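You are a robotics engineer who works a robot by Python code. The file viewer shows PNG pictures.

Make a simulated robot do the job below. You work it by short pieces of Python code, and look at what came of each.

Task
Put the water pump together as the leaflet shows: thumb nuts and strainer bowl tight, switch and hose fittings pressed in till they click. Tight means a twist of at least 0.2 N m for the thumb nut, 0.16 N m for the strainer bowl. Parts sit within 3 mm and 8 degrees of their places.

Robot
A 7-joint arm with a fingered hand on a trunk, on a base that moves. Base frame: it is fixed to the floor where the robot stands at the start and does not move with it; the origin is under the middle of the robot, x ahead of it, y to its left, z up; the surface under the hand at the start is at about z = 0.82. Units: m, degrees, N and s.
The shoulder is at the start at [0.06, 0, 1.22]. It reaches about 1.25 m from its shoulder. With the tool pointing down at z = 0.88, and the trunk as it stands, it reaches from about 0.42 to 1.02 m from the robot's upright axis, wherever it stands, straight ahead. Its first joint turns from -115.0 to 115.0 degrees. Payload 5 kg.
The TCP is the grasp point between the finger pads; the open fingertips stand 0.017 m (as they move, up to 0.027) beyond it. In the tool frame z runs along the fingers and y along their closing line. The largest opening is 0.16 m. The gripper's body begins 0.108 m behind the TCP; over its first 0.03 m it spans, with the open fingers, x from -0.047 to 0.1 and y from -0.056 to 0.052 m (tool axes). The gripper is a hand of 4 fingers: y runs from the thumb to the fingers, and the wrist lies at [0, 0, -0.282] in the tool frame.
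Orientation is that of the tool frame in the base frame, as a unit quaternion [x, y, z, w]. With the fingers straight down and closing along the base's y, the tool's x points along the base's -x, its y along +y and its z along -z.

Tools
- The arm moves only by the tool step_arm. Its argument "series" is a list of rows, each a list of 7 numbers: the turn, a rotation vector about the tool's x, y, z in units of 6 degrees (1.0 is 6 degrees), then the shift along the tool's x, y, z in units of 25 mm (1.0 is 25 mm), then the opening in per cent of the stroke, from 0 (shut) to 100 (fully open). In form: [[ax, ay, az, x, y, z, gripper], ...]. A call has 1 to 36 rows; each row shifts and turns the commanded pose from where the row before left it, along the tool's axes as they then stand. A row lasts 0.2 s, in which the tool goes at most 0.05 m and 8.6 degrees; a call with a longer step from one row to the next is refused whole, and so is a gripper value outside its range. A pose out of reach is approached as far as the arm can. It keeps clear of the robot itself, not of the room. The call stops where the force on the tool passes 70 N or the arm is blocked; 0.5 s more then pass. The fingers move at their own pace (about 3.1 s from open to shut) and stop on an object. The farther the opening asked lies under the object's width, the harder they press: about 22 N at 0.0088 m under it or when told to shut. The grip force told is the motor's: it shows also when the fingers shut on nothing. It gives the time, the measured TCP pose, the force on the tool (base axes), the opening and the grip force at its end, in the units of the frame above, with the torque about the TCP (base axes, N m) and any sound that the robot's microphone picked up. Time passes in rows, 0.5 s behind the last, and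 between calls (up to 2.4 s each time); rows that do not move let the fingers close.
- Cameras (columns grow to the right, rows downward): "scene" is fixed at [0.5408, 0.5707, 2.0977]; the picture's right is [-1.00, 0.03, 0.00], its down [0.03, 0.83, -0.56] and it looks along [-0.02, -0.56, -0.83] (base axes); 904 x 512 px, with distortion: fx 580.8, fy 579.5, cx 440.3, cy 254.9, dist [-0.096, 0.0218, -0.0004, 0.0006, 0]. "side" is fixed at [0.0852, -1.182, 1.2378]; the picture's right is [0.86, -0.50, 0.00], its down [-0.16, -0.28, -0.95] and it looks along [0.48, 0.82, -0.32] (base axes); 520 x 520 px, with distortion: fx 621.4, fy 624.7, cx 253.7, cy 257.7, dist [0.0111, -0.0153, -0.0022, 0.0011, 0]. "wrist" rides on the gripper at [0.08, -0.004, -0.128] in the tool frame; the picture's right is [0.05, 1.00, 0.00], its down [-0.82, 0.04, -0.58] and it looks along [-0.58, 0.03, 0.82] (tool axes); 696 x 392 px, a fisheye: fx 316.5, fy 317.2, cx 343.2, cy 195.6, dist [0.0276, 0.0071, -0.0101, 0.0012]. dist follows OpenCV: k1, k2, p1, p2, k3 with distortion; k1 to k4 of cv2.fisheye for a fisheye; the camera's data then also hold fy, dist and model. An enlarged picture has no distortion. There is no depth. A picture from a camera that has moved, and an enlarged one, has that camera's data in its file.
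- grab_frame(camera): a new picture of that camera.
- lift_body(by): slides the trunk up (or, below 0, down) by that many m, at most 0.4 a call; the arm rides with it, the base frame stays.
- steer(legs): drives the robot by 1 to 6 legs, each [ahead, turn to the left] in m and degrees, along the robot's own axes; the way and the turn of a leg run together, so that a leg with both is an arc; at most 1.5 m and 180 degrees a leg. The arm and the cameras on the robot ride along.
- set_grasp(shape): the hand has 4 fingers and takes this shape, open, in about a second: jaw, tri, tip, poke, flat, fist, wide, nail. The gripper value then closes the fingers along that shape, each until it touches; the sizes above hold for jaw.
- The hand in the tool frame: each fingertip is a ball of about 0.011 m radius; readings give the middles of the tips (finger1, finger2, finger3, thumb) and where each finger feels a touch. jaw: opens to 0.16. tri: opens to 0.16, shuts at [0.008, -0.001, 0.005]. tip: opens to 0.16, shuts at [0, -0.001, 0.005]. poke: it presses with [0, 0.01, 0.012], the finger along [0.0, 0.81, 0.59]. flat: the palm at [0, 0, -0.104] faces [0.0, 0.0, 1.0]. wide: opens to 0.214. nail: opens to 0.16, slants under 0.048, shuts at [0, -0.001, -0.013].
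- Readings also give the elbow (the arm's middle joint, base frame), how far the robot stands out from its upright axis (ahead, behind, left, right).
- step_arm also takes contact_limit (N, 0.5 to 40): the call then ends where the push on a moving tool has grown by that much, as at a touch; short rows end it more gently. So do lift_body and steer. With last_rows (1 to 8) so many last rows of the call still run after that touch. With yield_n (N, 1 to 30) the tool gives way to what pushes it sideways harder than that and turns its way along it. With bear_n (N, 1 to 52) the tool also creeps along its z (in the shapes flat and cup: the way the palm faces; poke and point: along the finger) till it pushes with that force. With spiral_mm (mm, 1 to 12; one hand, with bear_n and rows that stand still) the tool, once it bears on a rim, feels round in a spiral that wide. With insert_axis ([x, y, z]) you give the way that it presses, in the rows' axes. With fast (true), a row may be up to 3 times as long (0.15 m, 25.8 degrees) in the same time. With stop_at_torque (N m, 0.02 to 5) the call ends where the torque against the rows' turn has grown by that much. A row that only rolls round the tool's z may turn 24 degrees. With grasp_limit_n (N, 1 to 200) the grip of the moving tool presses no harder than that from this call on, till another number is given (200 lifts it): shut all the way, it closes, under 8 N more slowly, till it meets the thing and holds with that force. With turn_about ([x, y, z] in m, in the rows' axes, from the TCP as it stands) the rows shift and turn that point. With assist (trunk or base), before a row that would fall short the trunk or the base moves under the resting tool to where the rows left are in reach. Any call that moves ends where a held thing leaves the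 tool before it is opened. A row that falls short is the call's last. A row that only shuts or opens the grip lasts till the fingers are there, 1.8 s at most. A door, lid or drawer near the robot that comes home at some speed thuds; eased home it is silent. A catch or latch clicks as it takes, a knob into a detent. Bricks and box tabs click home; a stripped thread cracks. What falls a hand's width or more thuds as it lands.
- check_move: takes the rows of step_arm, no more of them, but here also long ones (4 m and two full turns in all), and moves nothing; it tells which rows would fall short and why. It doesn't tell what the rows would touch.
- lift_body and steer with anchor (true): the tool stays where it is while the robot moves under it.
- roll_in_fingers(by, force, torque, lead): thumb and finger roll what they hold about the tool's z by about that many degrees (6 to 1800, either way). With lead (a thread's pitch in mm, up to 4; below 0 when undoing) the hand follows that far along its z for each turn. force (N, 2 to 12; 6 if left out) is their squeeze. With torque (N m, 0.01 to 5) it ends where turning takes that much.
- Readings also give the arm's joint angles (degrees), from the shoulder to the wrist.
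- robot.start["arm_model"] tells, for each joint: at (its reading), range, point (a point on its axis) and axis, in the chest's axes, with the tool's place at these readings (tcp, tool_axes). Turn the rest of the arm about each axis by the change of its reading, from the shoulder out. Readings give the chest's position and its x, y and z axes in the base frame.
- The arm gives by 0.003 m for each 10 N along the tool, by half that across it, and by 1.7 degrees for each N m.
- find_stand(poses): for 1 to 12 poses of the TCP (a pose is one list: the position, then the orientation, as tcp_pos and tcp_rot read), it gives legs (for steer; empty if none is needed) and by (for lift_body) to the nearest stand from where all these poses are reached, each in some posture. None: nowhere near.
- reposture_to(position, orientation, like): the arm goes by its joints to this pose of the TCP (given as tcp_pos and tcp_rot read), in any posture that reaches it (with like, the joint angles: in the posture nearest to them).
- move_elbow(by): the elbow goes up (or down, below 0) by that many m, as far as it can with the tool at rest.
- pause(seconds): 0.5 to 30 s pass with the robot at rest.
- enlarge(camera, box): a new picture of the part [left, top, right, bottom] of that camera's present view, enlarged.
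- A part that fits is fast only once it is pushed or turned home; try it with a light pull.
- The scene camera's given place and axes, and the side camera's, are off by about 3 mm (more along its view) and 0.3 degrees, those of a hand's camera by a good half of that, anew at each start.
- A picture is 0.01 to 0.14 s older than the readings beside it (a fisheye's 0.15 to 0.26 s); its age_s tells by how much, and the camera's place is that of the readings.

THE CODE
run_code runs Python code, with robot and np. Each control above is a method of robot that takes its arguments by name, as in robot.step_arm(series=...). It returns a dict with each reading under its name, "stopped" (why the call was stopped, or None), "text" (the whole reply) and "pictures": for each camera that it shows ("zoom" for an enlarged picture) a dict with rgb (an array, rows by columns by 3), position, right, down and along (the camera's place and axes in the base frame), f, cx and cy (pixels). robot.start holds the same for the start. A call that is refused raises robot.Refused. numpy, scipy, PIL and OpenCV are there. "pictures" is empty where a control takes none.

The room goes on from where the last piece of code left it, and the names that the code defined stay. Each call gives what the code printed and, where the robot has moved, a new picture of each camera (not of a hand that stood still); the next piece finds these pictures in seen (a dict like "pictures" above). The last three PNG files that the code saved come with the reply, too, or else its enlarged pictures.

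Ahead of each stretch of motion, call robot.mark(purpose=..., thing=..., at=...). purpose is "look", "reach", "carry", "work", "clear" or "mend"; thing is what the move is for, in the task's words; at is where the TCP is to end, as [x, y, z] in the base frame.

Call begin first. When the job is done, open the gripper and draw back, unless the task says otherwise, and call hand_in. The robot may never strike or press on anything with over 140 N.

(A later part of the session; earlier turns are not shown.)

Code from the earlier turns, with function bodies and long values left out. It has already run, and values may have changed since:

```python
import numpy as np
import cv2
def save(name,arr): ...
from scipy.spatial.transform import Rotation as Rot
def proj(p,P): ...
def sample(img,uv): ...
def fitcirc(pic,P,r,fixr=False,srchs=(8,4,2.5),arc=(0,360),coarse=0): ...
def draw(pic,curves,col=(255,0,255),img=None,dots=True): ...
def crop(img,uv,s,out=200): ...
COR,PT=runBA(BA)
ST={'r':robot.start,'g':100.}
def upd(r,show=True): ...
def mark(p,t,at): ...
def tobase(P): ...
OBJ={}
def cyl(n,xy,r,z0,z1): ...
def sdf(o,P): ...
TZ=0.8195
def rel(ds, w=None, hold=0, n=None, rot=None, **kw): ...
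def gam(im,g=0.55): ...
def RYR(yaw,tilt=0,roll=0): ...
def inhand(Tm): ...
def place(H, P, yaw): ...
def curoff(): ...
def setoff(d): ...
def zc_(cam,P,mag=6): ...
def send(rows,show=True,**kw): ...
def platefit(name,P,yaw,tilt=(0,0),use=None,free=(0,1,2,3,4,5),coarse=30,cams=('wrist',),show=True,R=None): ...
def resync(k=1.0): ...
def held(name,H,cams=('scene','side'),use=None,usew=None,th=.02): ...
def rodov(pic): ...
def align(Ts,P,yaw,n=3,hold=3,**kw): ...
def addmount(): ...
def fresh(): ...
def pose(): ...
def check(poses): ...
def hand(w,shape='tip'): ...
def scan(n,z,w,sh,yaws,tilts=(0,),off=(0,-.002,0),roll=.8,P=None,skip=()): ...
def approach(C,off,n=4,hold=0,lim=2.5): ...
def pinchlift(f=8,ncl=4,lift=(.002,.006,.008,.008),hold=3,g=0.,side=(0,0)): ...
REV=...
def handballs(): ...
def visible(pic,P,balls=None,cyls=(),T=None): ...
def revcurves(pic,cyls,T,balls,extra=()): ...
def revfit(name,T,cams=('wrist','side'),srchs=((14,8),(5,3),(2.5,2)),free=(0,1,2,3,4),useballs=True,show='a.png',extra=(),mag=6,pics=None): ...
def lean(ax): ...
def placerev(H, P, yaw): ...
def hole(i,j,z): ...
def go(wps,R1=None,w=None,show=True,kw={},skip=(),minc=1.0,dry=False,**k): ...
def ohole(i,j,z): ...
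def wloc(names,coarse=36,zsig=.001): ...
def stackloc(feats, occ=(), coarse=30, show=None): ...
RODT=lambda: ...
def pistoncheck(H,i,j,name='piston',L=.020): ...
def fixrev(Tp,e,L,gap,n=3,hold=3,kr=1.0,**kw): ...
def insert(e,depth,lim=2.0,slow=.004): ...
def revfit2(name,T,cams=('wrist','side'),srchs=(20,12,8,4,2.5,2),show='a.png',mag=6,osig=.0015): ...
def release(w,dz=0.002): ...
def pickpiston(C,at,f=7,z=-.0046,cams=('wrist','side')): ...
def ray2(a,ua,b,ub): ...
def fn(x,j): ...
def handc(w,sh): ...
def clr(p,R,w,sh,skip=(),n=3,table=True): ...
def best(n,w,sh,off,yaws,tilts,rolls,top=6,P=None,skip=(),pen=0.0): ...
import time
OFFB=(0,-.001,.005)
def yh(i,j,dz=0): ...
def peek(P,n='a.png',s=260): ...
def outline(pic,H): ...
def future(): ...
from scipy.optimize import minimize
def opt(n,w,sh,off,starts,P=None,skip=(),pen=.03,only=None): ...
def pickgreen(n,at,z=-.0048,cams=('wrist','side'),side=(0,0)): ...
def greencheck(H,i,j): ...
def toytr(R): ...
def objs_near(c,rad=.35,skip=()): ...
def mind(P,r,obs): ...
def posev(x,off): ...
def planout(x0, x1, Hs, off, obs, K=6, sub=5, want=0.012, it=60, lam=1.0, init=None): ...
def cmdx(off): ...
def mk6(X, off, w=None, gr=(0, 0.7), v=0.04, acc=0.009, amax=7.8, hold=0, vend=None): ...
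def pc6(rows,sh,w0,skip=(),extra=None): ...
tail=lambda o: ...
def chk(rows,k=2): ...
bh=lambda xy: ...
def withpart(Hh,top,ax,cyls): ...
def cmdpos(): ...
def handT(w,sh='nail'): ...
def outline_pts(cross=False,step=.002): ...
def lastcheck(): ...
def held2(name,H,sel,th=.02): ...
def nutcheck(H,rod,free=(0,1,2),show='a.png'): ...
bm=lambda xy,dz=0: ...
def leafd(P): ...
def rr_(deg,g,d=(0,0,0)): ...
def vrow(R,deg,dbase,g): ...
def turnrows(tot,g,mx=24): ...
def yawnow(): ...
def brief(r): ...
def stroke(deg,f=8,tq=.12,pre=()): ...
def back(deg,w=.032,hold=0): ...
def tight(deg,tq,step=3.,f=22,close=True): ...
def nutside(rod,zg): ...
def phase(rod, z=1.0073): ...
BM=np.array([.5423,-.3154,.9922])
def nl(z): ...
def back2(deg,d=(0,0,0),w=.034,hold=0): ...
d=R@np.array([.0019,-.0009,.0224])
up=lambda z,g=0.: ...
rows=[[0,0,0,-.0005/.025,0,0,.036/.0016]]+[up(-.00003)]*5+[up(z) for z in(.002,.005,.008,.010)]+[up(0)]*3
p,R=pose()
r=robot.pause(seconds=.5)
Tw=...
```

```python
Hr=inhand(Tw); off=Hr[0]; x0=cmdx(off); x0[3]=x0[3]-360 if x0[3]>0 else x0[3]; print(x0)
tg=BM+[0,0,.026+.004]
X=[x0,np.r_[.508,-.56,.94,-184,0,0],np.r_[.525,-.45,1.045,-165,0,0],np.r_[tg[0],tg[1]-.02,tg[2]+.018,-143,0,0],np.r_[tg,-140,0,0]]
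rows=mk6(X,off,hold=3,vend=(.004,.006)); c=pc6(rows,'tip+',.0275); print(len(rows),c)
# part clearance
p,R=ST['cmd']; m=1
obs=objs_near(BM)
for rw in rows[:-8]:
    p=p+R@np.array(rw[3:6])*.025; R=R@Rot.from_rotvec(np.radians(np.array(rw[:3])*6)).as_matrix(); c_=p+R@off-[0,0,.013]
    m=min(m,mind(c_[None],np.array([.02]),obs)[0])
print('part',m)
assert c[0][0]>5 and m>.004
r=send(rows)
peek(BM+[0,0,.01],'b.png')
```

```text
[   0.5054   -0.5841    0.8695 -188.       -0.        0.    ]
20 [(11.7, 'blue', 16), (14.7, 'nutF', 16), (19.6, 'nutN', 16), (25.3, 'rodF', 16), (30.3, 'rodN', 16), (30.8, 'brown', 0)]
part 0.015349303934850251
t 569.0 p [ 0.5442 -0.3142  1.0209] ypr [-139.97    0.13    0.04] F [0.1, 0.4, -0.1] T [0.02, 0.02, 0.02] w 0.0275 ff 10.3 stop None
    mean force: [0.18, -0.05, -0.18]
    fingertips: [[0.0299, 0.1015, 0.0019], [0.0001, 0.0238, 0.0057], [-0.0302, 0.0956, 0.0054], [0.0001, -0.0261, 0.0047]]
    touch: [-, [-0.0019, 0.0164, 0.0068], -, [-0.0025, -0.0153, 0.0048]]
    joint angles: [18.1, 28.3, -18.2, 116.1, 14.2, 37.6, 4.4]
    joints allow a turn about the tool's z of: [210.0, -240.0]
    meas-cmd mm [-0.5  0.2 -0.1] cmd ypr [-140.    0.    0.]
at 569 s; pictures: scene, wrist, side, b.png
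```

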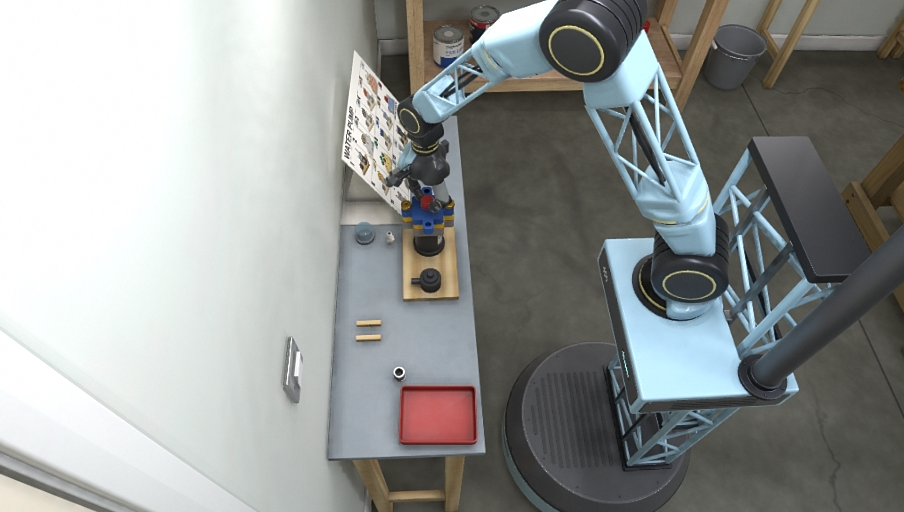

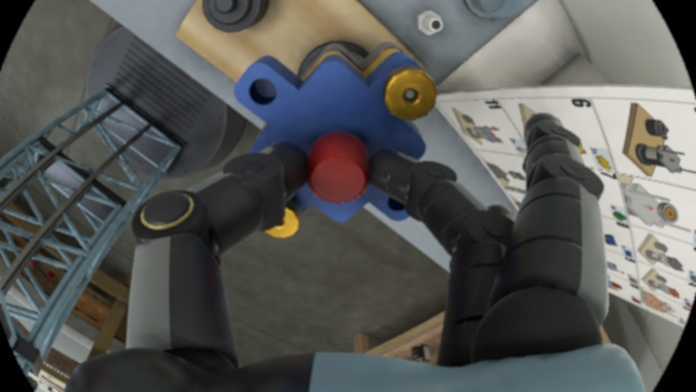

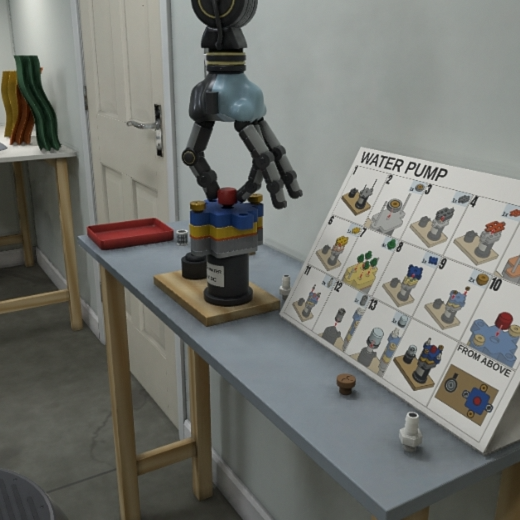

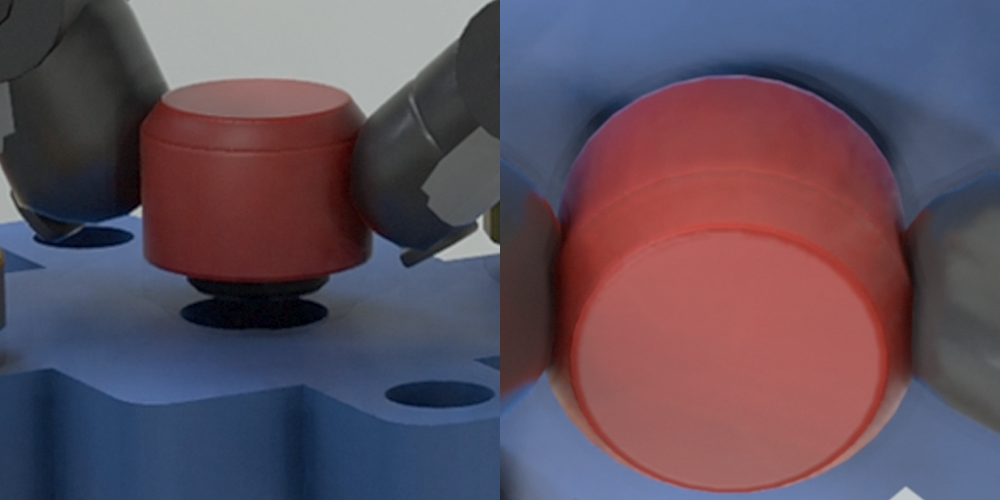

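```python
p,R=pose(); Tn=(p+R@Hr[0],R@Hr[1])
ft=[(bm((0,.052)),.00737),(bm((0,-.052)),.00737),(np.r_[PT['rodF'][:2],1.0071],.004)]
stackloc(ft,[(Tn,REV['red'])],show='b.png')
p,R=pose(); Tn=(p+R@Hr[0],R@Hr[1])
Tp=revfit('red',Tn,cams=('wrist','side','scene'),srchs=((12,8),(4,3),(2.5,2)),free=(0,1,2,3,4),show='a.png')
e=Tp[0]-Tp[1][:,2]*.026-BM; print('boss bottom - hole',np.round(e*1000,2),'side lat',e@[.86,-.5,0]*1000)
Tq=revfit('red',Tp,cams=('side','scene'),srchs=((4,3),(2.5,2)),free=(0,1,2),show=None); print(np.round((Tq[0]-Tq[1][:,2]*.026-BM)*1000,2))
pic=zc_('side',BM); print(fitcirc(pic,BM,.01037,fixr=True,coarse=6,srchs=(3,2)))
```

```text
stackloc [0.03 1.85 0.17] q 0.82 n 2 true-cmd [-0.5 -1.7 -0.3]
red top [ 0.5425 -0.3167  1.0227] lean xy deg [-0.14 -0.27] q 0.84 views 3 in tool [-1.7 -0.6 -2. ]
boss bottom - hole [ 0.25 -1.19  4.52] side lat 0.8121172109339247
red top [ 0.5426 -0.3163  1.0226] lean xy deg [-0.14 -0.27] q 0.85 views 2 in tool [-1.4 -0.8 -1.9]
[ 0.32 -0.82  4.4 ]
(array([ 0.5419, -0.3161,  0.9922]), 0.01037, 0.8055555555555556)
at 569 s; pictures: b.png, a.png
```

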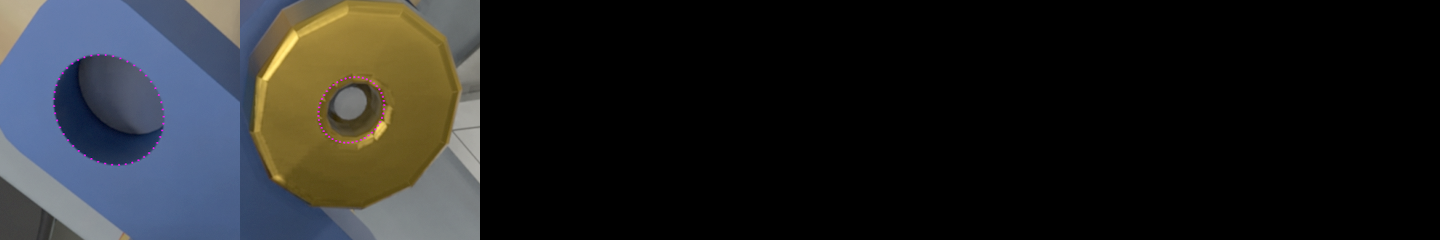

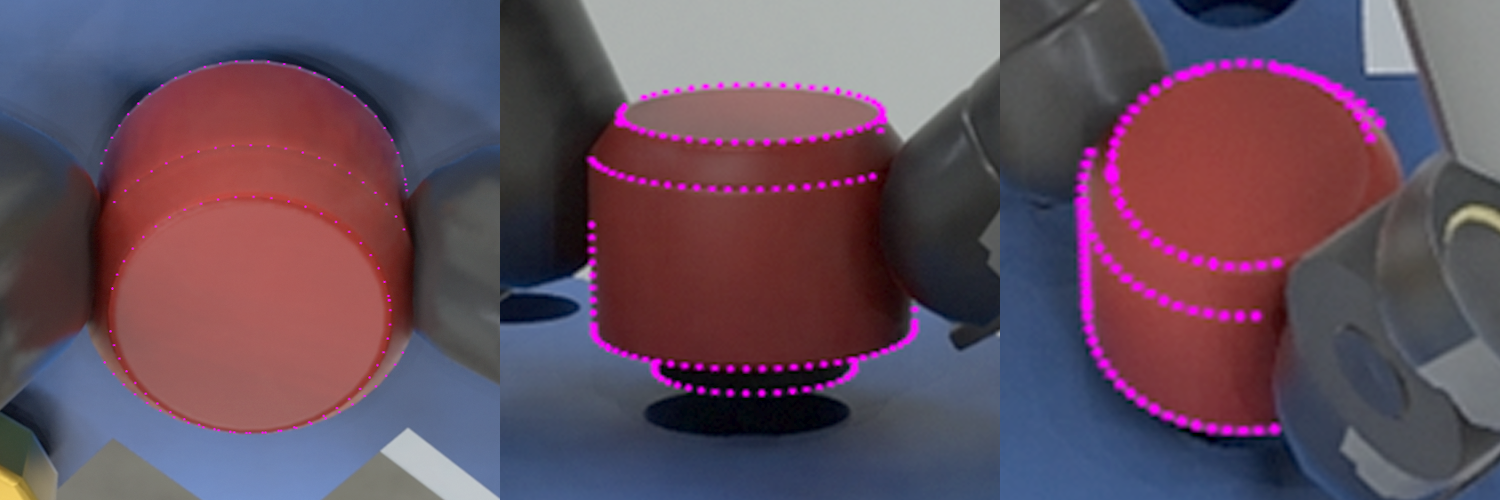

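```python
r=rel([((-.0002,.0007,-.002),2),((0,0,-.0075),6)],hold=2,contact_limit=3)
Ts_=revfit('red',(BM+[0,0,.024],np.eye(3)),cams=('side','scene'),srchs=((8,6),(4,3),(2.5,2)),free=(0,1,2,3,4),show='a.png'); print((Ts_[0]-BM)*1000)
peek(BM+[0,0,.008],'b.png')
```

```text
t 571.5 p [ 0.5452 -0.3128  1.0128] ypr [-139.93    0.23    0.06] F [-0.4, 0.8, 1.1] T [-0.02, -0.02, -0.03] w 0.0275 ff 10.3 stop stopped in row 10: the force on the tool changed by as much as was asked; the commanded pose now lies on the row's line, as far along as the tool got
    mean force: [-1.91, 1.26, 1.82]
    fingertips: [[0.0306, 0.0936, 0.0038], [0.0001, 0.0238, 0.0057], [-0.0302, 0.0956, 0.0054], [0.0002, -0.0256, 0.0035]]
    touch: [-, [-0.0022, 0.0158, 0.0062], -, [-0.0022, -0.0151, 0.0041]]
    joint angles: [18.2, 28.9, -17.9, 116.2, 14.5, 36.8, 4.2]
    joints allow a turn about the tool's z of: [210.0, -240.0]
    stopped in row 10: the force on the tool changed by as much as was asked; the commanded pose now lies on the row's line, as far along as the tool got
    meas-cmd mm [0.7 0.8 0. ] cmd ypr [-140.    0.    0.]
red top [ 0.5433 -0.3161  1.0152] lean xy deg [ 1.63 -0.61] q 0.88 views 2 in tool [-3.6  1.2 -2.5]
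[ 0.9805 -0.7062 23.0295]
at 572 s; pictures: scene, wrist, side, a.png, b.png
```

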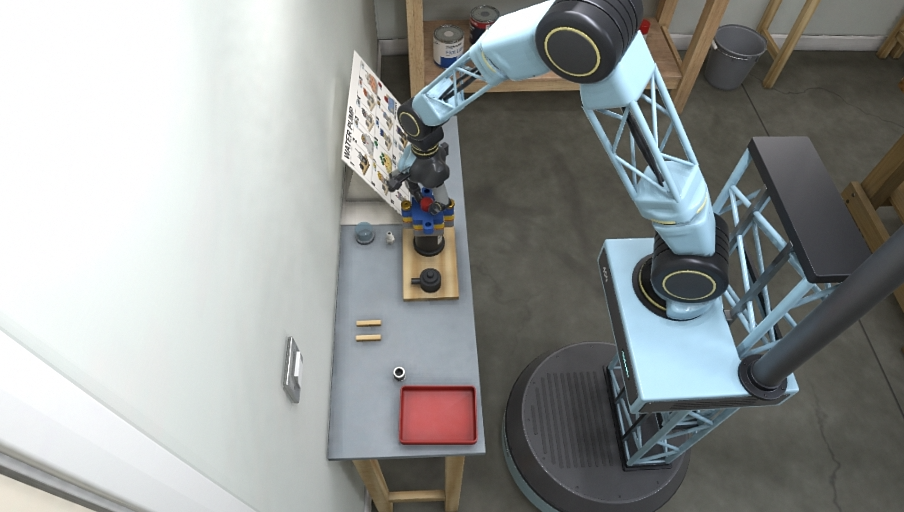

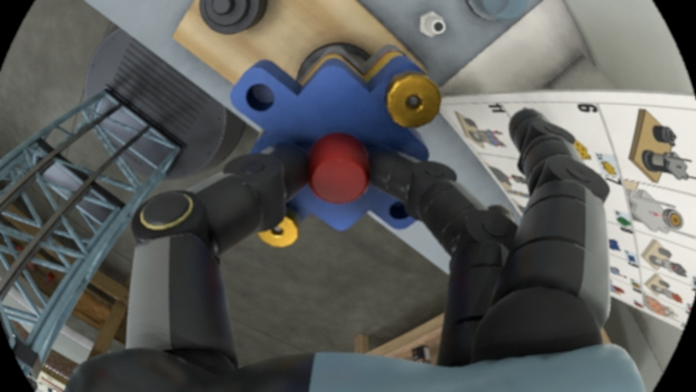

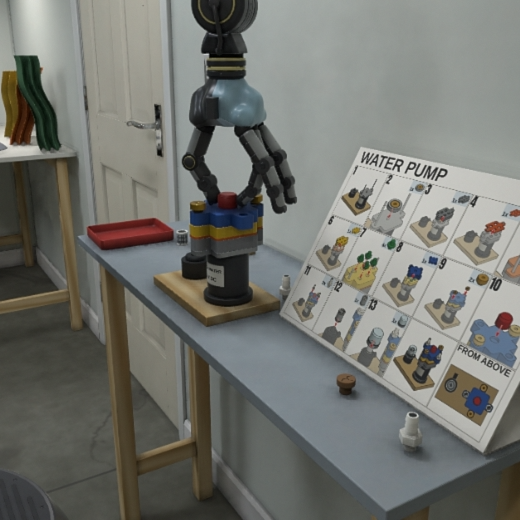

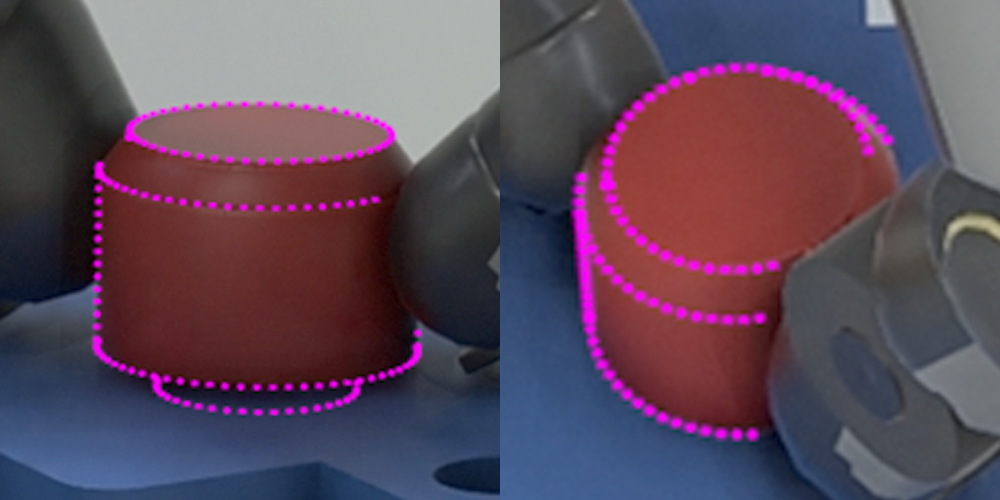

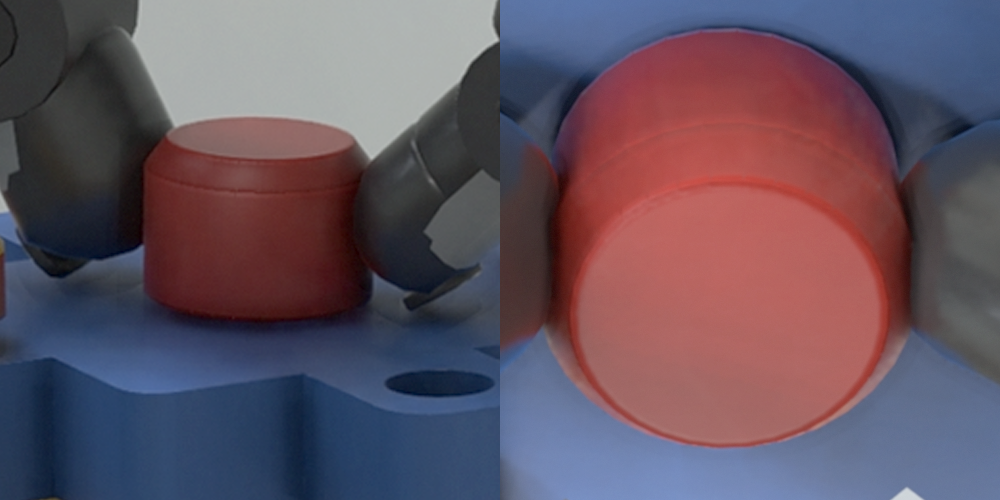

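```python
mark('work','switch',pose()[0]-[0,0,.001])
ST['cmd']=(cmdpos(),ST['cmd'][1])
r=rel([((-.0007,.0002,-.001),1),((0,0,-.006),6)],contact_limit=14,grasp_limit_n=16)
Ts_=revfit('red',(BM+[0,0,.0225],np.eye(3)),cams=('side','scene'),srchs=((8,6),(4,3),(2.5,2)),free=(0,1,2,3,4),show='a.png'); print((Ts_[0]-BM)*1000)
peek(BM+[0,0,.008],'b.png')
```

```text
t 573.4 p [ 0.5499 -0.31    1.0127] ypr [-139.85    0.32    0.07] F [4.4, 5.5, 0.7] T [0.0, -0.07, -0.01] w 0.0222 ff 15.7 stop stopped in row 7: the force on the tool changed by as much as was asked; the commanded pose now lies on the row's line, as far along as the tool got
    fingertips: [[0.0306, 0.0936, 0.0038], [0.0004, 0.0174, 0.0039], [-0.0302, 0.0956, 0.0054], [0.0004, -0.0221, 0.0028]]
    touch: [-, [-0.0011, 0.0132, 0.0049], -, [-0.0027, -0.0154, 0.0035]]
    joint angles: [18.0, 29.2, -17.7, 116.0, 14.7, 36.7, 4.5]
    joints allow a turn about the tool's z of: [210.0, -240.0]
    heard: snap
    stopped in row 7: the force on the tool changed by as much as was asked; the commanded pose now lies on the row's line, as far along as the tool got
    meas-cmd mm [5.1 3.  0. ] cmd ypr [-140.    0.    0.]
red top [ 0.5422 -0.3154  1.0141] lean xy deg [0.27 0.08] q 0.85 views 2 in tool [-9.4 -0.8 -1.5]
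[-0.1046 -0.0356 21.9495]
at 573 s; pictures: scene, wrist, side, a.png, b.png
```

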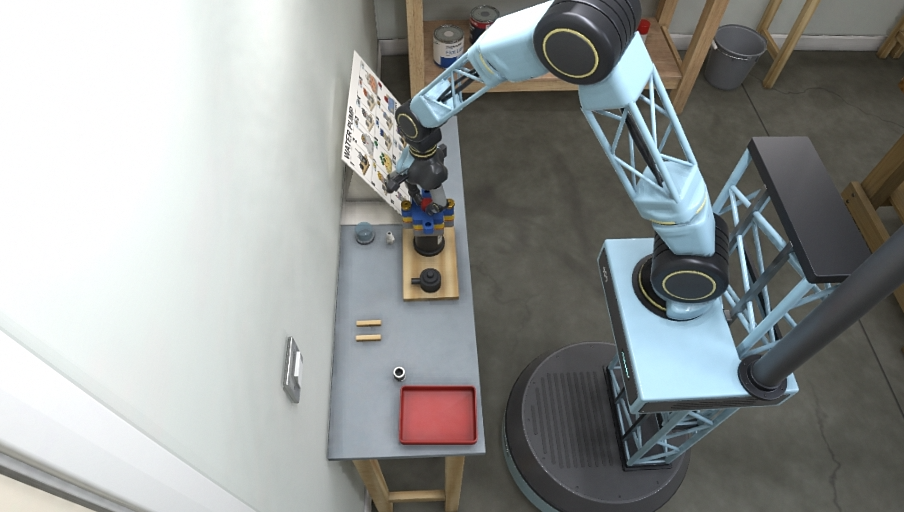

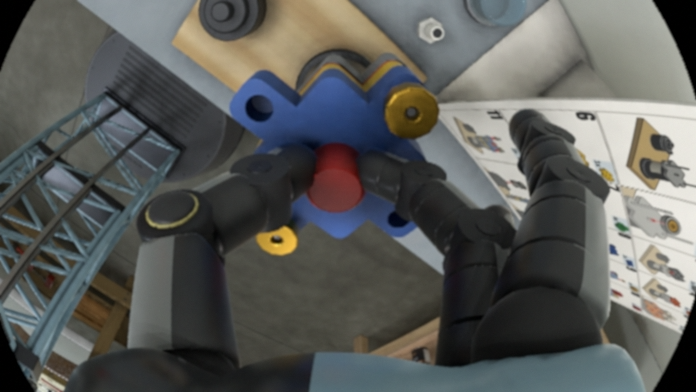

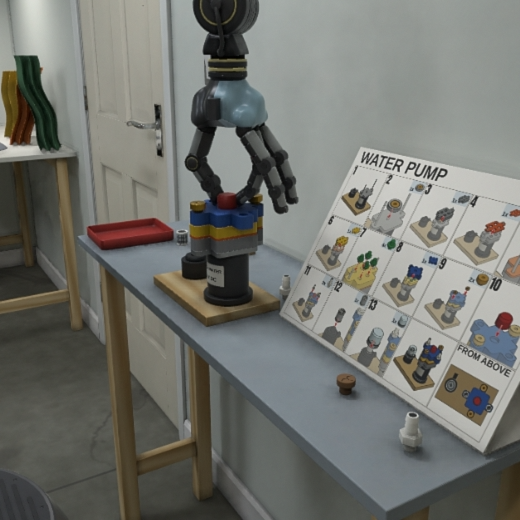

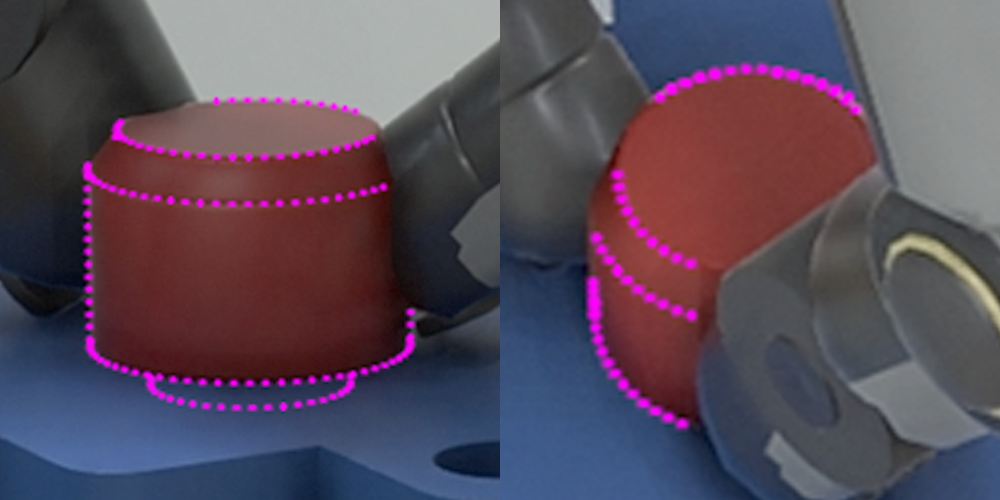

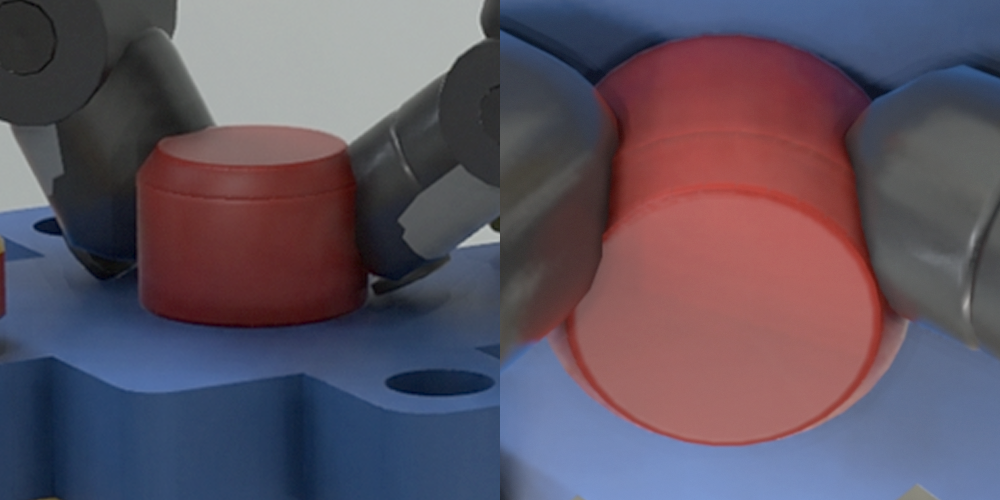

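```python
ST['cmd']=(cmdpos(),ST['cmd'][1]); print(ST['cmd'][0])
r=rel([((0,0,.003),4)],hold=2,grasp_limit_n=9)
Ts_=revfit('red',(BM+[0,0,.022],np.eye(3)),cams=('side','scene'),srchs=((8,6),(4,3),(2.5,2)),free=(0,1,2,3,4),show='a.png'); print((Ts_[0]-BM)*1000)
```

```text
[ 0.5481 -0.3111  1.011 ]
t 574.7 p [ 0.5494 -0.3091  1.013 ] ypr [-139.82    0.24    0.13] F [4.5, 3.1, -3.6] T [0.0, -0.02, -0.01] w 0.0197 ff 9.0 stop None
    mean force: [5.0, 2.9, -3.73]
    fingertips: [[0.0306, 0.0936, 0.0038], [-0.0003, 0.0179, 0.0054], [-0.0301, 0.0939, 0.005], [-0.0002, -0.022, 0.0035]]
    touch: [-, [-0.0017, 0.0136, 0.0052], -, [-0.0024, -0.0154, 0.0037]]
    joint angles: [17.9, 29.0, -17.8, 116.1, 14.6, 36.8, 4.6]
    joints allow a turn about the tool's z of: [210.0, -240.0]
    meas-cmd mm [ 1.2  2.  -1. ] cmd ypr [-140.    0.    0.]
red top [ 0.5422 -0.3154  1.0141] lean xy deg [0.18 0.15] q 0.86 views 2 in tool [-9.5  0.2 -1.2]
[-0.1127 -0.0105 21.9294]
at 575 s; pictures: scene, wrist, side, a.png
```

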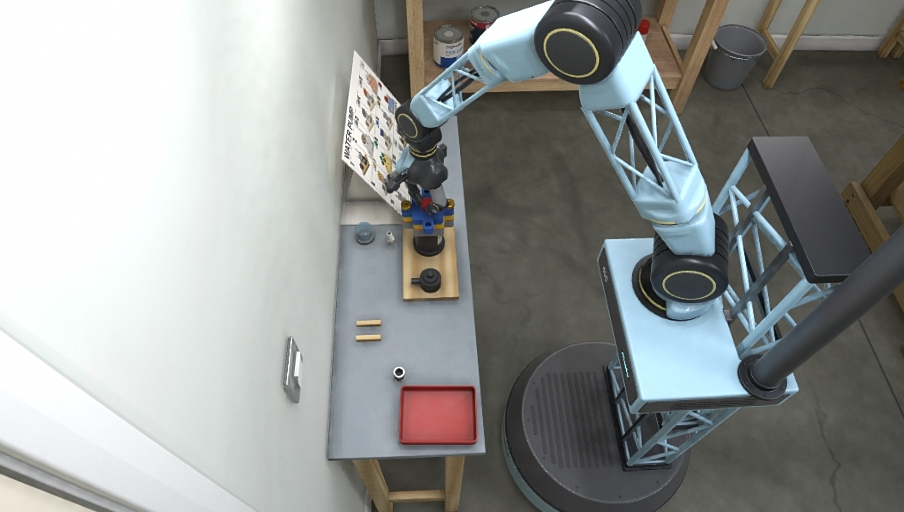

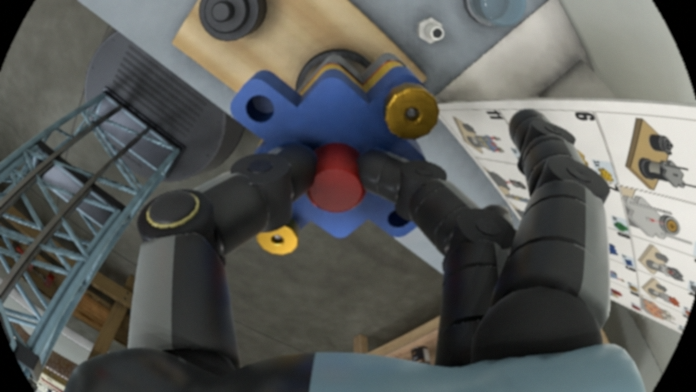

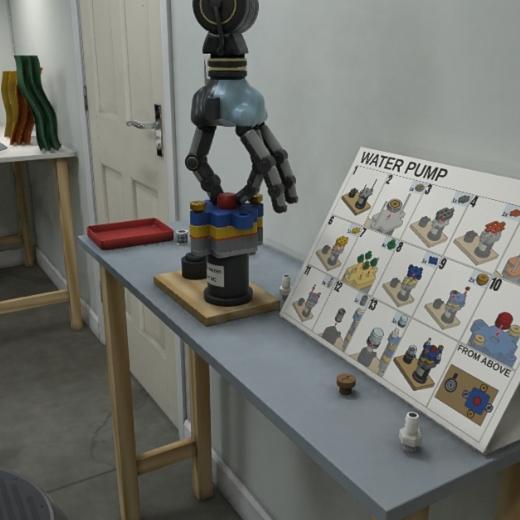

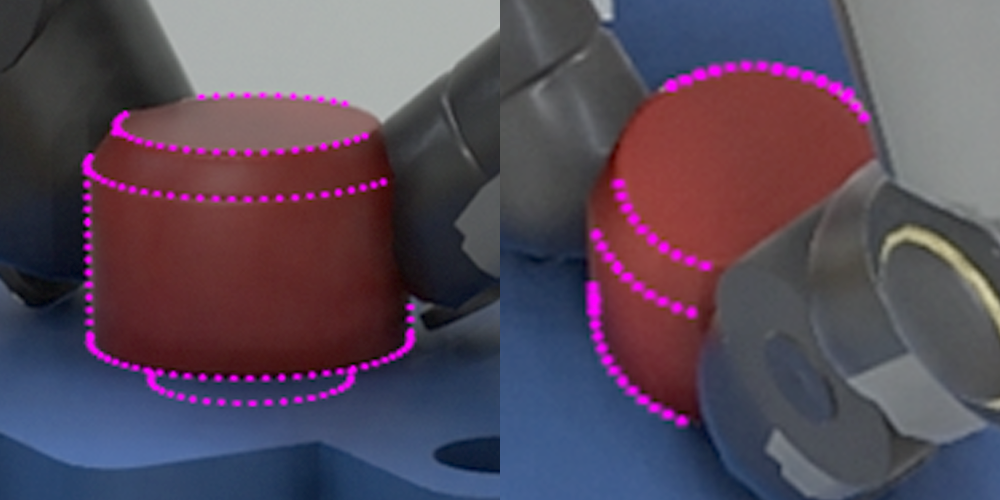

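```python
OBJ['red']=[]; cyl('red',BM,.016,.9923,1.0143)
def en(cam,box,h=500):
    z=robot.enlarge(camera=cam,box=box)['pictures']['zoom']['rgb']; return cv2.resize(z,(int(h*z.shape[1]/z.shape[0]),h))
save('a.png',np.hstack([en('side',[440,350,520,430]),en('side',[380,325,460,405]),en('side',[280,255,360,335])]))
save('b.png',np.hstack([gam(crop(zc_('side',PT['fitA']-[0,0,.02])['rgb'],(260,260),330,500),.8),gam(crop(zc_('wrist',PT['fitB']-[0,0,.02])['rgb'],(348,348),300,500),.8),en('side',[320,305,400,385])]))
```

```text
at 575 s; pictures: a.png, b.png
```

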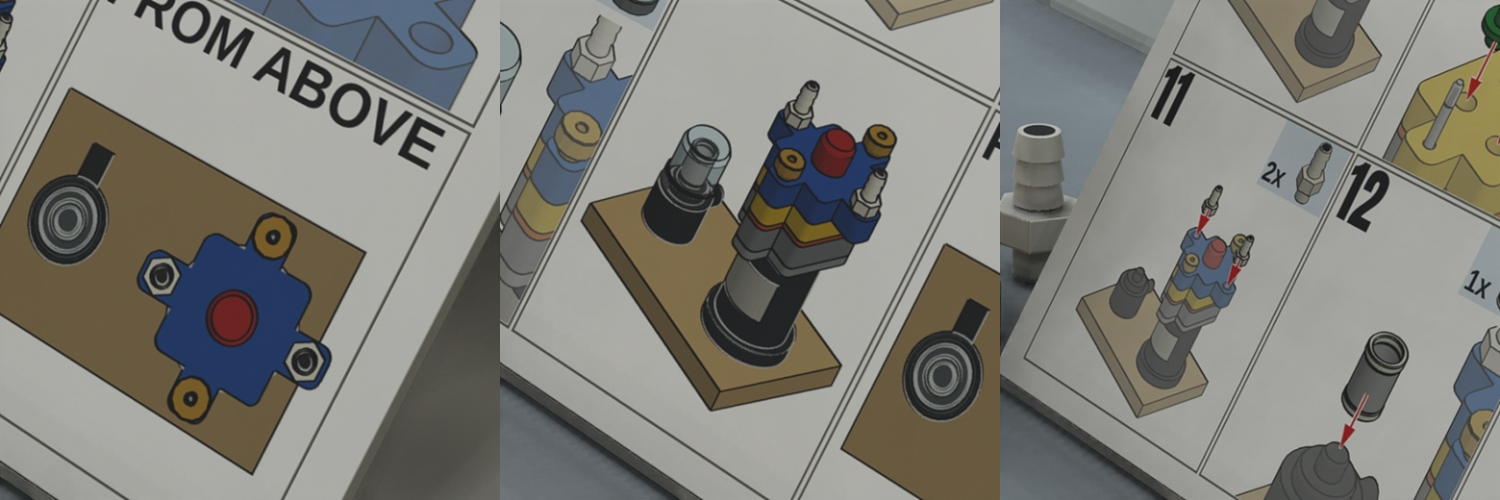

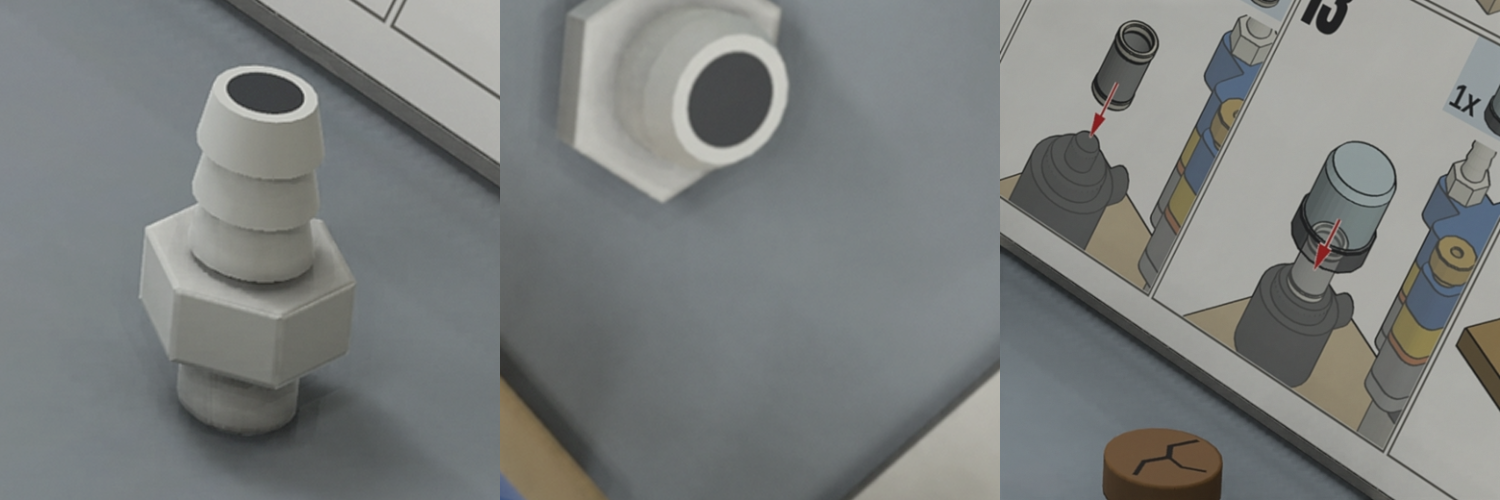

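```python
def hexfit(P,cams,z0=-.0327,z1=-.0227,af=.022):
    # P: top centre; returns flat normal angle (deg, mod 60)
    pics=[zc_(c,P-[0,0,.025]) for c in cams]; G=[cv2.GaussianBlur(p['rgb'].astype(np.float32),(0,0),1.5) for p in pics]; out=[]
    for a in np.arange(0,60,.5):
        s=0
        for pic,img in zip(pics,G):
            V=np.array([[np.cos(t),np.sin(t),0] for t in np.radians(a+30+60*np.arange(7))])*af/np.sqrt(3)
            for i in range(6):
                for z in (z1,z0):
                    Q=P+[0,0,z]+V[i]+np.linspace(.1,.9,9)[:,None]*(V[i+1]-V[i]); nrm=(V[i]+V[i+1])
                    if z==z0 and nrm@(pic['position']-Q[4])<0: continue
                    ok=visible(pic,Q,None,[(.0072,-.0225,0)],(P,np.eye(3))); uv=proj(pic,Q); t=uv[-1]-uv[0]; t/=np.linalg.norm(t); n=np.array([t[1],-t[0]])
                    s+=(np.sqrt(np.linalg.norm(sample(img,uv+2*n)-sample(img,uv-2*n),axis=1))*ok).sum()
        out.append((s,a))
    s,a=max(out); ims=[]
    for pic in pics:
        V=np.array([[np.cos(t),np.sin(t),0] for t in np.radians(a+30+60*np.arange(7))])*af/np.sqrt(3)
        Q=np.vstack([P+[0,0,z]+V[i]+np.linspace(0,1,6)[:,None]*(V[i+1]-V[i]) for i in range(6) for z in (z0,z1)])
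        ims.append(gam(crop(draw(pic,[Q]),proj(pic,P-[0,0,.022])[0],.06*pic['f']/np.linalg.norm(P-pic['position']),400),.8))
    return a,np.hstack(ims)
aA,i1=hexfit(PT['fitA'],('side',)); aB,i2=hexfit(PT['fitB'],('scene','side')); print(aA,aB); save('a.png',np.hstack([i1,i2]))
obsB=objs_near(PT['fitB'],skip=['fitB'])
def quick(P,R,Hs,off,obs): return mind(Hs[:,:3]@R.T+P-R@np.array(off),Hs[:,3],obs).min()
t0=time.time(); res=[]
for sh,w,off,zg in (('tip+',.022,OFFB,.855),('nail+',.022,(0,-.0025,-.002),.857)):
    Hs=handc(w,sh); P=np.r_[PT['fitB'][:2],zg]
    for ro in (0,-8,8):
        out=[(quick(P,RYR(y,t,ro),Hs,off,obsB),y,t,ro) for y in range(-360,0,10) for t in range(-70,71,10)]
        out.sort(reverse=True); print(sh,ro,[(round(o[0]*1000,1),)+o[1:] for o in out[:6]])
print(time.time()-t0)
```

```text
30.5 10.0
tip+ 0 [(np.float64(0.9), -340, -10, 0), (np.float64(-1.5), -90, 60, 0), (np.float64(-1.5), -350, -10, 0), (np.float64(-1.9), -140, 20, 0), (np.float64(-2.5), -100, 50, 0), (np.float64(-2.7), -90, 50, 0)]
tip+ -8 [(np.float64(-2.4), -50, -10, -8), (np.float64(-3.7), -30, -10, -8), (np.float64(-4.2), -40, -10, -8), (np.float64(-4.3), -80, 0, -8), (np.float64(-4.8), -330, -20, -8), (np.float64(-5.2), -140, 10, -8)]
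tip+ 8 [(np.float64(2.5), -140, 20, 8), (np.float64(-1.8), -110, 30, 8), (np.float64(-2.3), -190, 10, 8), (np.float64(-2.4), -100, 40, 8), (np.float64(-2.7), -230, 10, 8), (np.float64(-2.8), -90, 60, 8)]
nail+ 0 [(np.float64(-1.0), -140, 20, 0), (np.float64(-2.9), -230, 10, 0), (np.float64(-3.3), -100, 50, 0), (np.float64(-3.4), -110, 30, 0), (np.float64(-3.5), -100, 40, 0), (np.float64(-3.5), -130, 20, 0)]
nail+ -8 [(np.float64(-2.9), -30, -10, -8), (np.float64(-3.3), -50, -10, -8), (np.float64(-4.0), -40, -10, -8), (np.float64(-4.5), -60, -10, -8), (np.float64(-5.4), -140, 10, -8), (np.float64(-6.6), -80, 0, -8)]
nail+ 8 [(np.float64(1.8), -140, 20, 8), (np.float64(-2.0), -340, -10, 8), (np.float64(-2.7), -130, 30, 8), (np.float64(-3.1), -110, 30, 8), (np.float64(-3.2), -230, 10, 8), (np.float64(-3.4), -110, 40, 8)]
12.882185935974121
at 575 s; pictures: a.png
```

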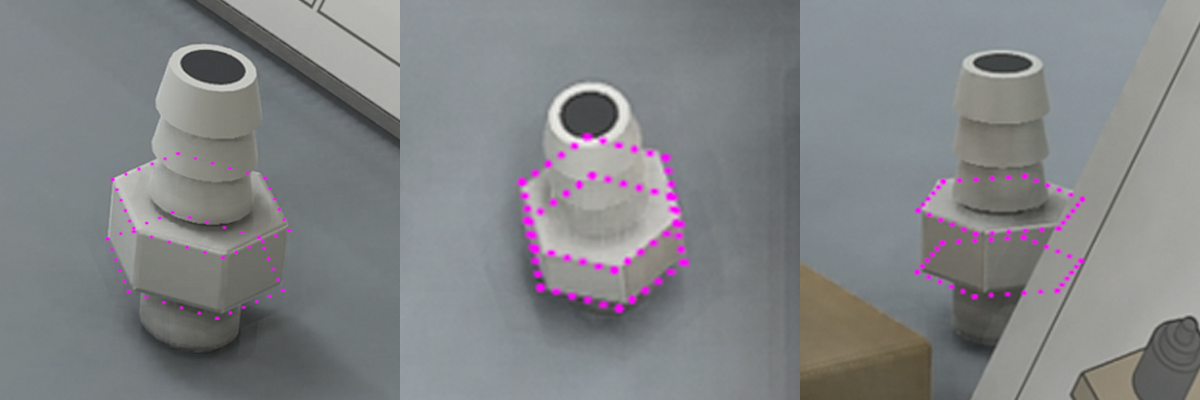

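```python
def detail(P,x,sh,w,off,skip,n=6):
    R=RYR(*x); H=handc(w,sh); W=H[:,:3]@R.T+P-R@np.array(off); out=[]
    for k,v in OBJ.items():
        if k in skip or not v: continue
        d=np.min([sdf(o,W) for o in v],axis=0)-H[:,3]; i=d.argmin(); out.append((round(d[i]*1000,1),k,tuple(np.round(H[i,:3]*1000).astype(int).tolist())))
    d=leafd(W)-H[:,3]; i=d.argmin(); out.append((round(d[i]*1000,1),'leaf',tuple(np.round(H[i,:3]*1000).astype(int).tolist())))
    d=W[:,2]-TZ-H[:,3]; i=d.argmin(); out.append((round(d[i]*1000,1),'table',tuple(np.round(H[i,:3]*1000).astype(int).tolist())))
    return [(float(a),b,c) for a,b,c in sorted(out)[:n]]
def opt2(P,sh,w,off,x0,fix=(),obs=None):
    Hs=handc(w,sh); fr=[i for i in range(3) if i not in fix]
    def f(v): x=np.array(x0,float); x[fr]=v; return -quick(P,RYR(*x),Hs,off,obs)*1000
    s=np.array(x0,float)[fr]; r=minimize(f,s,method='Nelder-Mead',options=dict(initial_simplex=s+np.vstack([np.zeros(len(fr)),np.eye(len(fr))*4]),xatol=.2,fatol=.03,maxfev=200))
    x=np.array(x0,float); x[fr]=r.x; return np.round(x,1)
for zg,w in ((.856,.020),(.8365,.028)):
    P=np.r_[PT['fitB'][:2],zg]; print('zg',zg)
    for x0 in ((-340,-10,0),(-90,60,0),(-140,20,0),(-230,10,0),(-50,-10,0),(-140,25,10),(-140,30,20)):
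        x=opt2(P,'tip+',w,OFFB,x0,fix=(2,),obs=obsB); print(x,detail(P,x,'tip+',w,OFFB,['fitB'],5))
for k in ('yellow','grey','orange','wall'): print(k,OBJ[k])
```

```text
zg 0.856
[-340.5  -13.9    0. ] [(9.3, 'blue', (30, 43, -107)), (9.4, 'nutF', (86, -4, -135)), (9.6, 'wall', (0, 0, -282)), (10.2, 'orange', (30, 56, -89)), (10.2, 'yellow', (30, 51, -99))]
[-90.9  55.9   0. ] [(0.7, 'motor', (-4, -60, -52)), (0.7, 'table', (30, 95, 4)), (0.7, 'wall', (30, 123, -13)), (7.8, 'bowl', (30, 95, 4)), (12.4, 'base', (0, -23, 4))]
[-142.1   17.7    0. ] [(3.9, 'bowl', (30, 96, -10)), (3.9, 'leaf', (-30, 59, -90)), (4.6, 'wall', (0, 0, -282)), (5.6, 'blue', (-28, -36, -125)), (8.4, 'nutF', (-28, -36, -125))]
[-228.6   10.9    0. ] [(-1.0, 'leaf', (30, 95, 4)), (1.2, 'nutF', (-58, 8, -130)), (3.4, 'blue', (-58, 8, -130)), (3.6, 'grey', (-30, 66, -76)), (4.6, 'yellow', (-30, 59, -90))]
[-44.7  -5.1   0. ] [(-2.7, 'blue', (86, -4, -135)), (-2.7, 'leaf', (-58, -8, -150)), (-1.6, 'nutF', (60, 0, -140)), (3.3, 'yellow', (28, -36, -125)), (8.4, 'rodF', (86, -4, -135))]
[-142.4   24.6   10. ] [(5.4, 'bowl', (30, 95, -3)), (5.4, 'leaf', (-34, 83, -66)), (6.0, 'wall', (0, 0, -282)), (12.5, 'nutF', (-58, -8, -130)), (13.0, 'blue', (-58, -8, -130))]
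[-141.5   30.4   20. ] [(9.6, 'bowl', (30, 95, 4)), (9.8, 'leaf', (-30, 91, -47)), (11.8, 'wall', (0, 0, -282)), (14.2, 'base', (0, -23, 4)), (16.8, 'table', (0, -23, 4))]
zg 0.8365
[-333.3  -15.5    0. ] [(-1.6, 'table', (-30, 95, 4)), (-1.5, 'base', (30, 95, 4)), (6.1, 'grey', (30, 56, -89)), (6.1, 'wall', (0, 0, -282)), (6.3, 'bowl', (-4, -37, -20))]
[-111.3   23.2    0. ] [(-5.4, 'blue', (-28, -36, -125)), (-5.4, 'table', (30, 95, 4)), (-5.4, 'yellow', (-28, -36, -125)), (-5.3, 'bowl', (0, 41, -23)), (-2.6, 'wall', (30, 123, -13))]
[-146.5   13.1    0. ] [(-0.4, 'blue', (-28, -36, -125)), (-0.3, 'leaf', (-30, 59, -90)), (-0.3, 'table', (30, 95, 4)), (-0.1, 'yellow', (-28, -36, -125)), (3.1, 'bowl', (30, 91, -34))]
[-233.7   10.     0. ] [(-4.3, 'base', (-30, 95, 4)), (-4.2, 'leaf', (30, 95, 4)), (-3.5, 'flange', (-30, 66, -76)), (-1.9, 'grey', (-30, 67, -82)), (1.3, 'table', (30, 95, 4))]
[-45.3  -6.4   0. ] [(-4.2, 'blue', (86, -4, -135)), (-4.1, 'leaf', (-58, -8, -150)), (-1.9, 'nutF', (86, -4, -135)), (-0.2, 'yellow', (28, -36, -125)), (3.1, 'table', (-30, 95, 4))]
[-150.3   17.7   10. ] [(0.4, 'table', (0, -27, 4)), (0.5, 'blue', (-58, -8, -130)), (0.7, 'leaf', (-30, 75, -74)), (3.3, 'yellow', (-58, -8, -130)), (4.8, 'nutF', (-58, -8, -150))]
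[-151.5   17.6   20. ] [(-4.0, 'table', (0, -27, 4)), (-3.9, 'leaf', (-30, 87, -61)), (-3.6, 'blue', (-58, 8, -130)), (-1.6, 'yellow', (-58, 8, -130)), (5.0, 'nutF', (-58, 8, -150))]
yellow [('b', array([ 0.5417, -0.3162]), 0.038, 0.038, np.float64(-0.009250245035569947), 0.955, 0.9721), ('b', array([ 0.5417, -0.3162]), 0.064, 0.013, np.float64(-0.009250245035569947), 0.955, 0.9721)]
grey [('b', array([ 0.5415, -0.316 ]), 0.038, 0.038, np.float64(0.006014792441396565), 0.9314, 0.9514), ('b', array([ 0.5415, -0.316 ]), 0.064, 0.013, np.float64(0.006014792441396565), 0.9314, 0.9514)]
orange [('b', array([ 0.5415, -0.316 ]), 0.038, 0.038, np.float64(0.006014792441396565), 0.9514, 0.9545), ('b', array([ 0.5415, -0.316 ]), 0.064, 0.013, np.float64(0.006014792441396565), 0.9514, 0.9545)]
wall [('b', array([0.8792, 0.    ]), 0.1, 2, np.float64(0.006981317007977318), 0, 3)]
at 575 s; pictures: none, as the robot has not moved
```

```python
REV['fit']=[(0.0062,-.0015,0),(0.007,-.0227,-.007),(0.011,-.0327,-.0227),(0.007,-.0427,-.0327)]
mark('clear','switch',ST['cmd'][0]+[0,0,.03])
r=send([[0,0,0,0,0,0,.040/.0016]],show=False,grasp_limit_n=200); brief(r)
ST['cmd']=(cmdpos(),ST['cmd'][1])
x0=cmdx((0,0,0)); print(x0,pose()[0])
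yw=-180; R=RYR(yw); pg=PT['fitA']-[0,0,.0027]-R@[0,-.0014,0]
X=[x0,np.r_[x0[:2],x0[2]+.026,x0[3],0,0],np.r_[.525,-.39,1.055,-152,0,0],np.r_[.505,-.60,1.01,-178,0,0],np.r_[pg[0]-.004,pg[1]+.008,pg[2]+.065,yw,0,0],np.r_[pg+[0,0,.024],yw,0,0]]
rows=mk6(X,(0,0,0),w=.028,gr=(.3,.7),hold=3); c=pc6(rows,'tip',.040); c2=pc6(rows,'tip+',.040,skip=['red']); print(len(rows),c,c2)
print(robot.check_move(series=rows)['text'][:200])
```

```text
t 576.8 yaw -139.9 p [0.5495, -0.3088, 1.0122] F [0.3, 0.2, 0.2] T [-0.01, 0.01, 0.01] w 0.0391 ff 0.1 touch None stop None []
[   0.5485   -0.3113    1.0135 -140.       -0.        0.    ] [ 0.5494 -0.3091  1.0129]
21 [(4.0, 'red', 0), (8.0, 'blue', 0), (8.1, 'nutF', 0), (12.4, 'fitA', 17), (18.7, 'rodF', 0), (23.0, 'nutN', 0)] [(8.0, 'blue', 0), (8.1, 'nutF', 0), (17.0, 'fitA', 17), (18.7, 'rodF', 0), (23.0, 'nutN', 0), (28.2, 'yellow', 0)]
every row is in reach
fingertips at the last pose, as now bent (base frame): [[0.559, -0.892, 0.899], [0.529, -0.798, 0.877], [0.499, -0.89, 0.897], [0.529, -0.734, 0.88]]
at 577 s; pictures: scene, wrist, side
```

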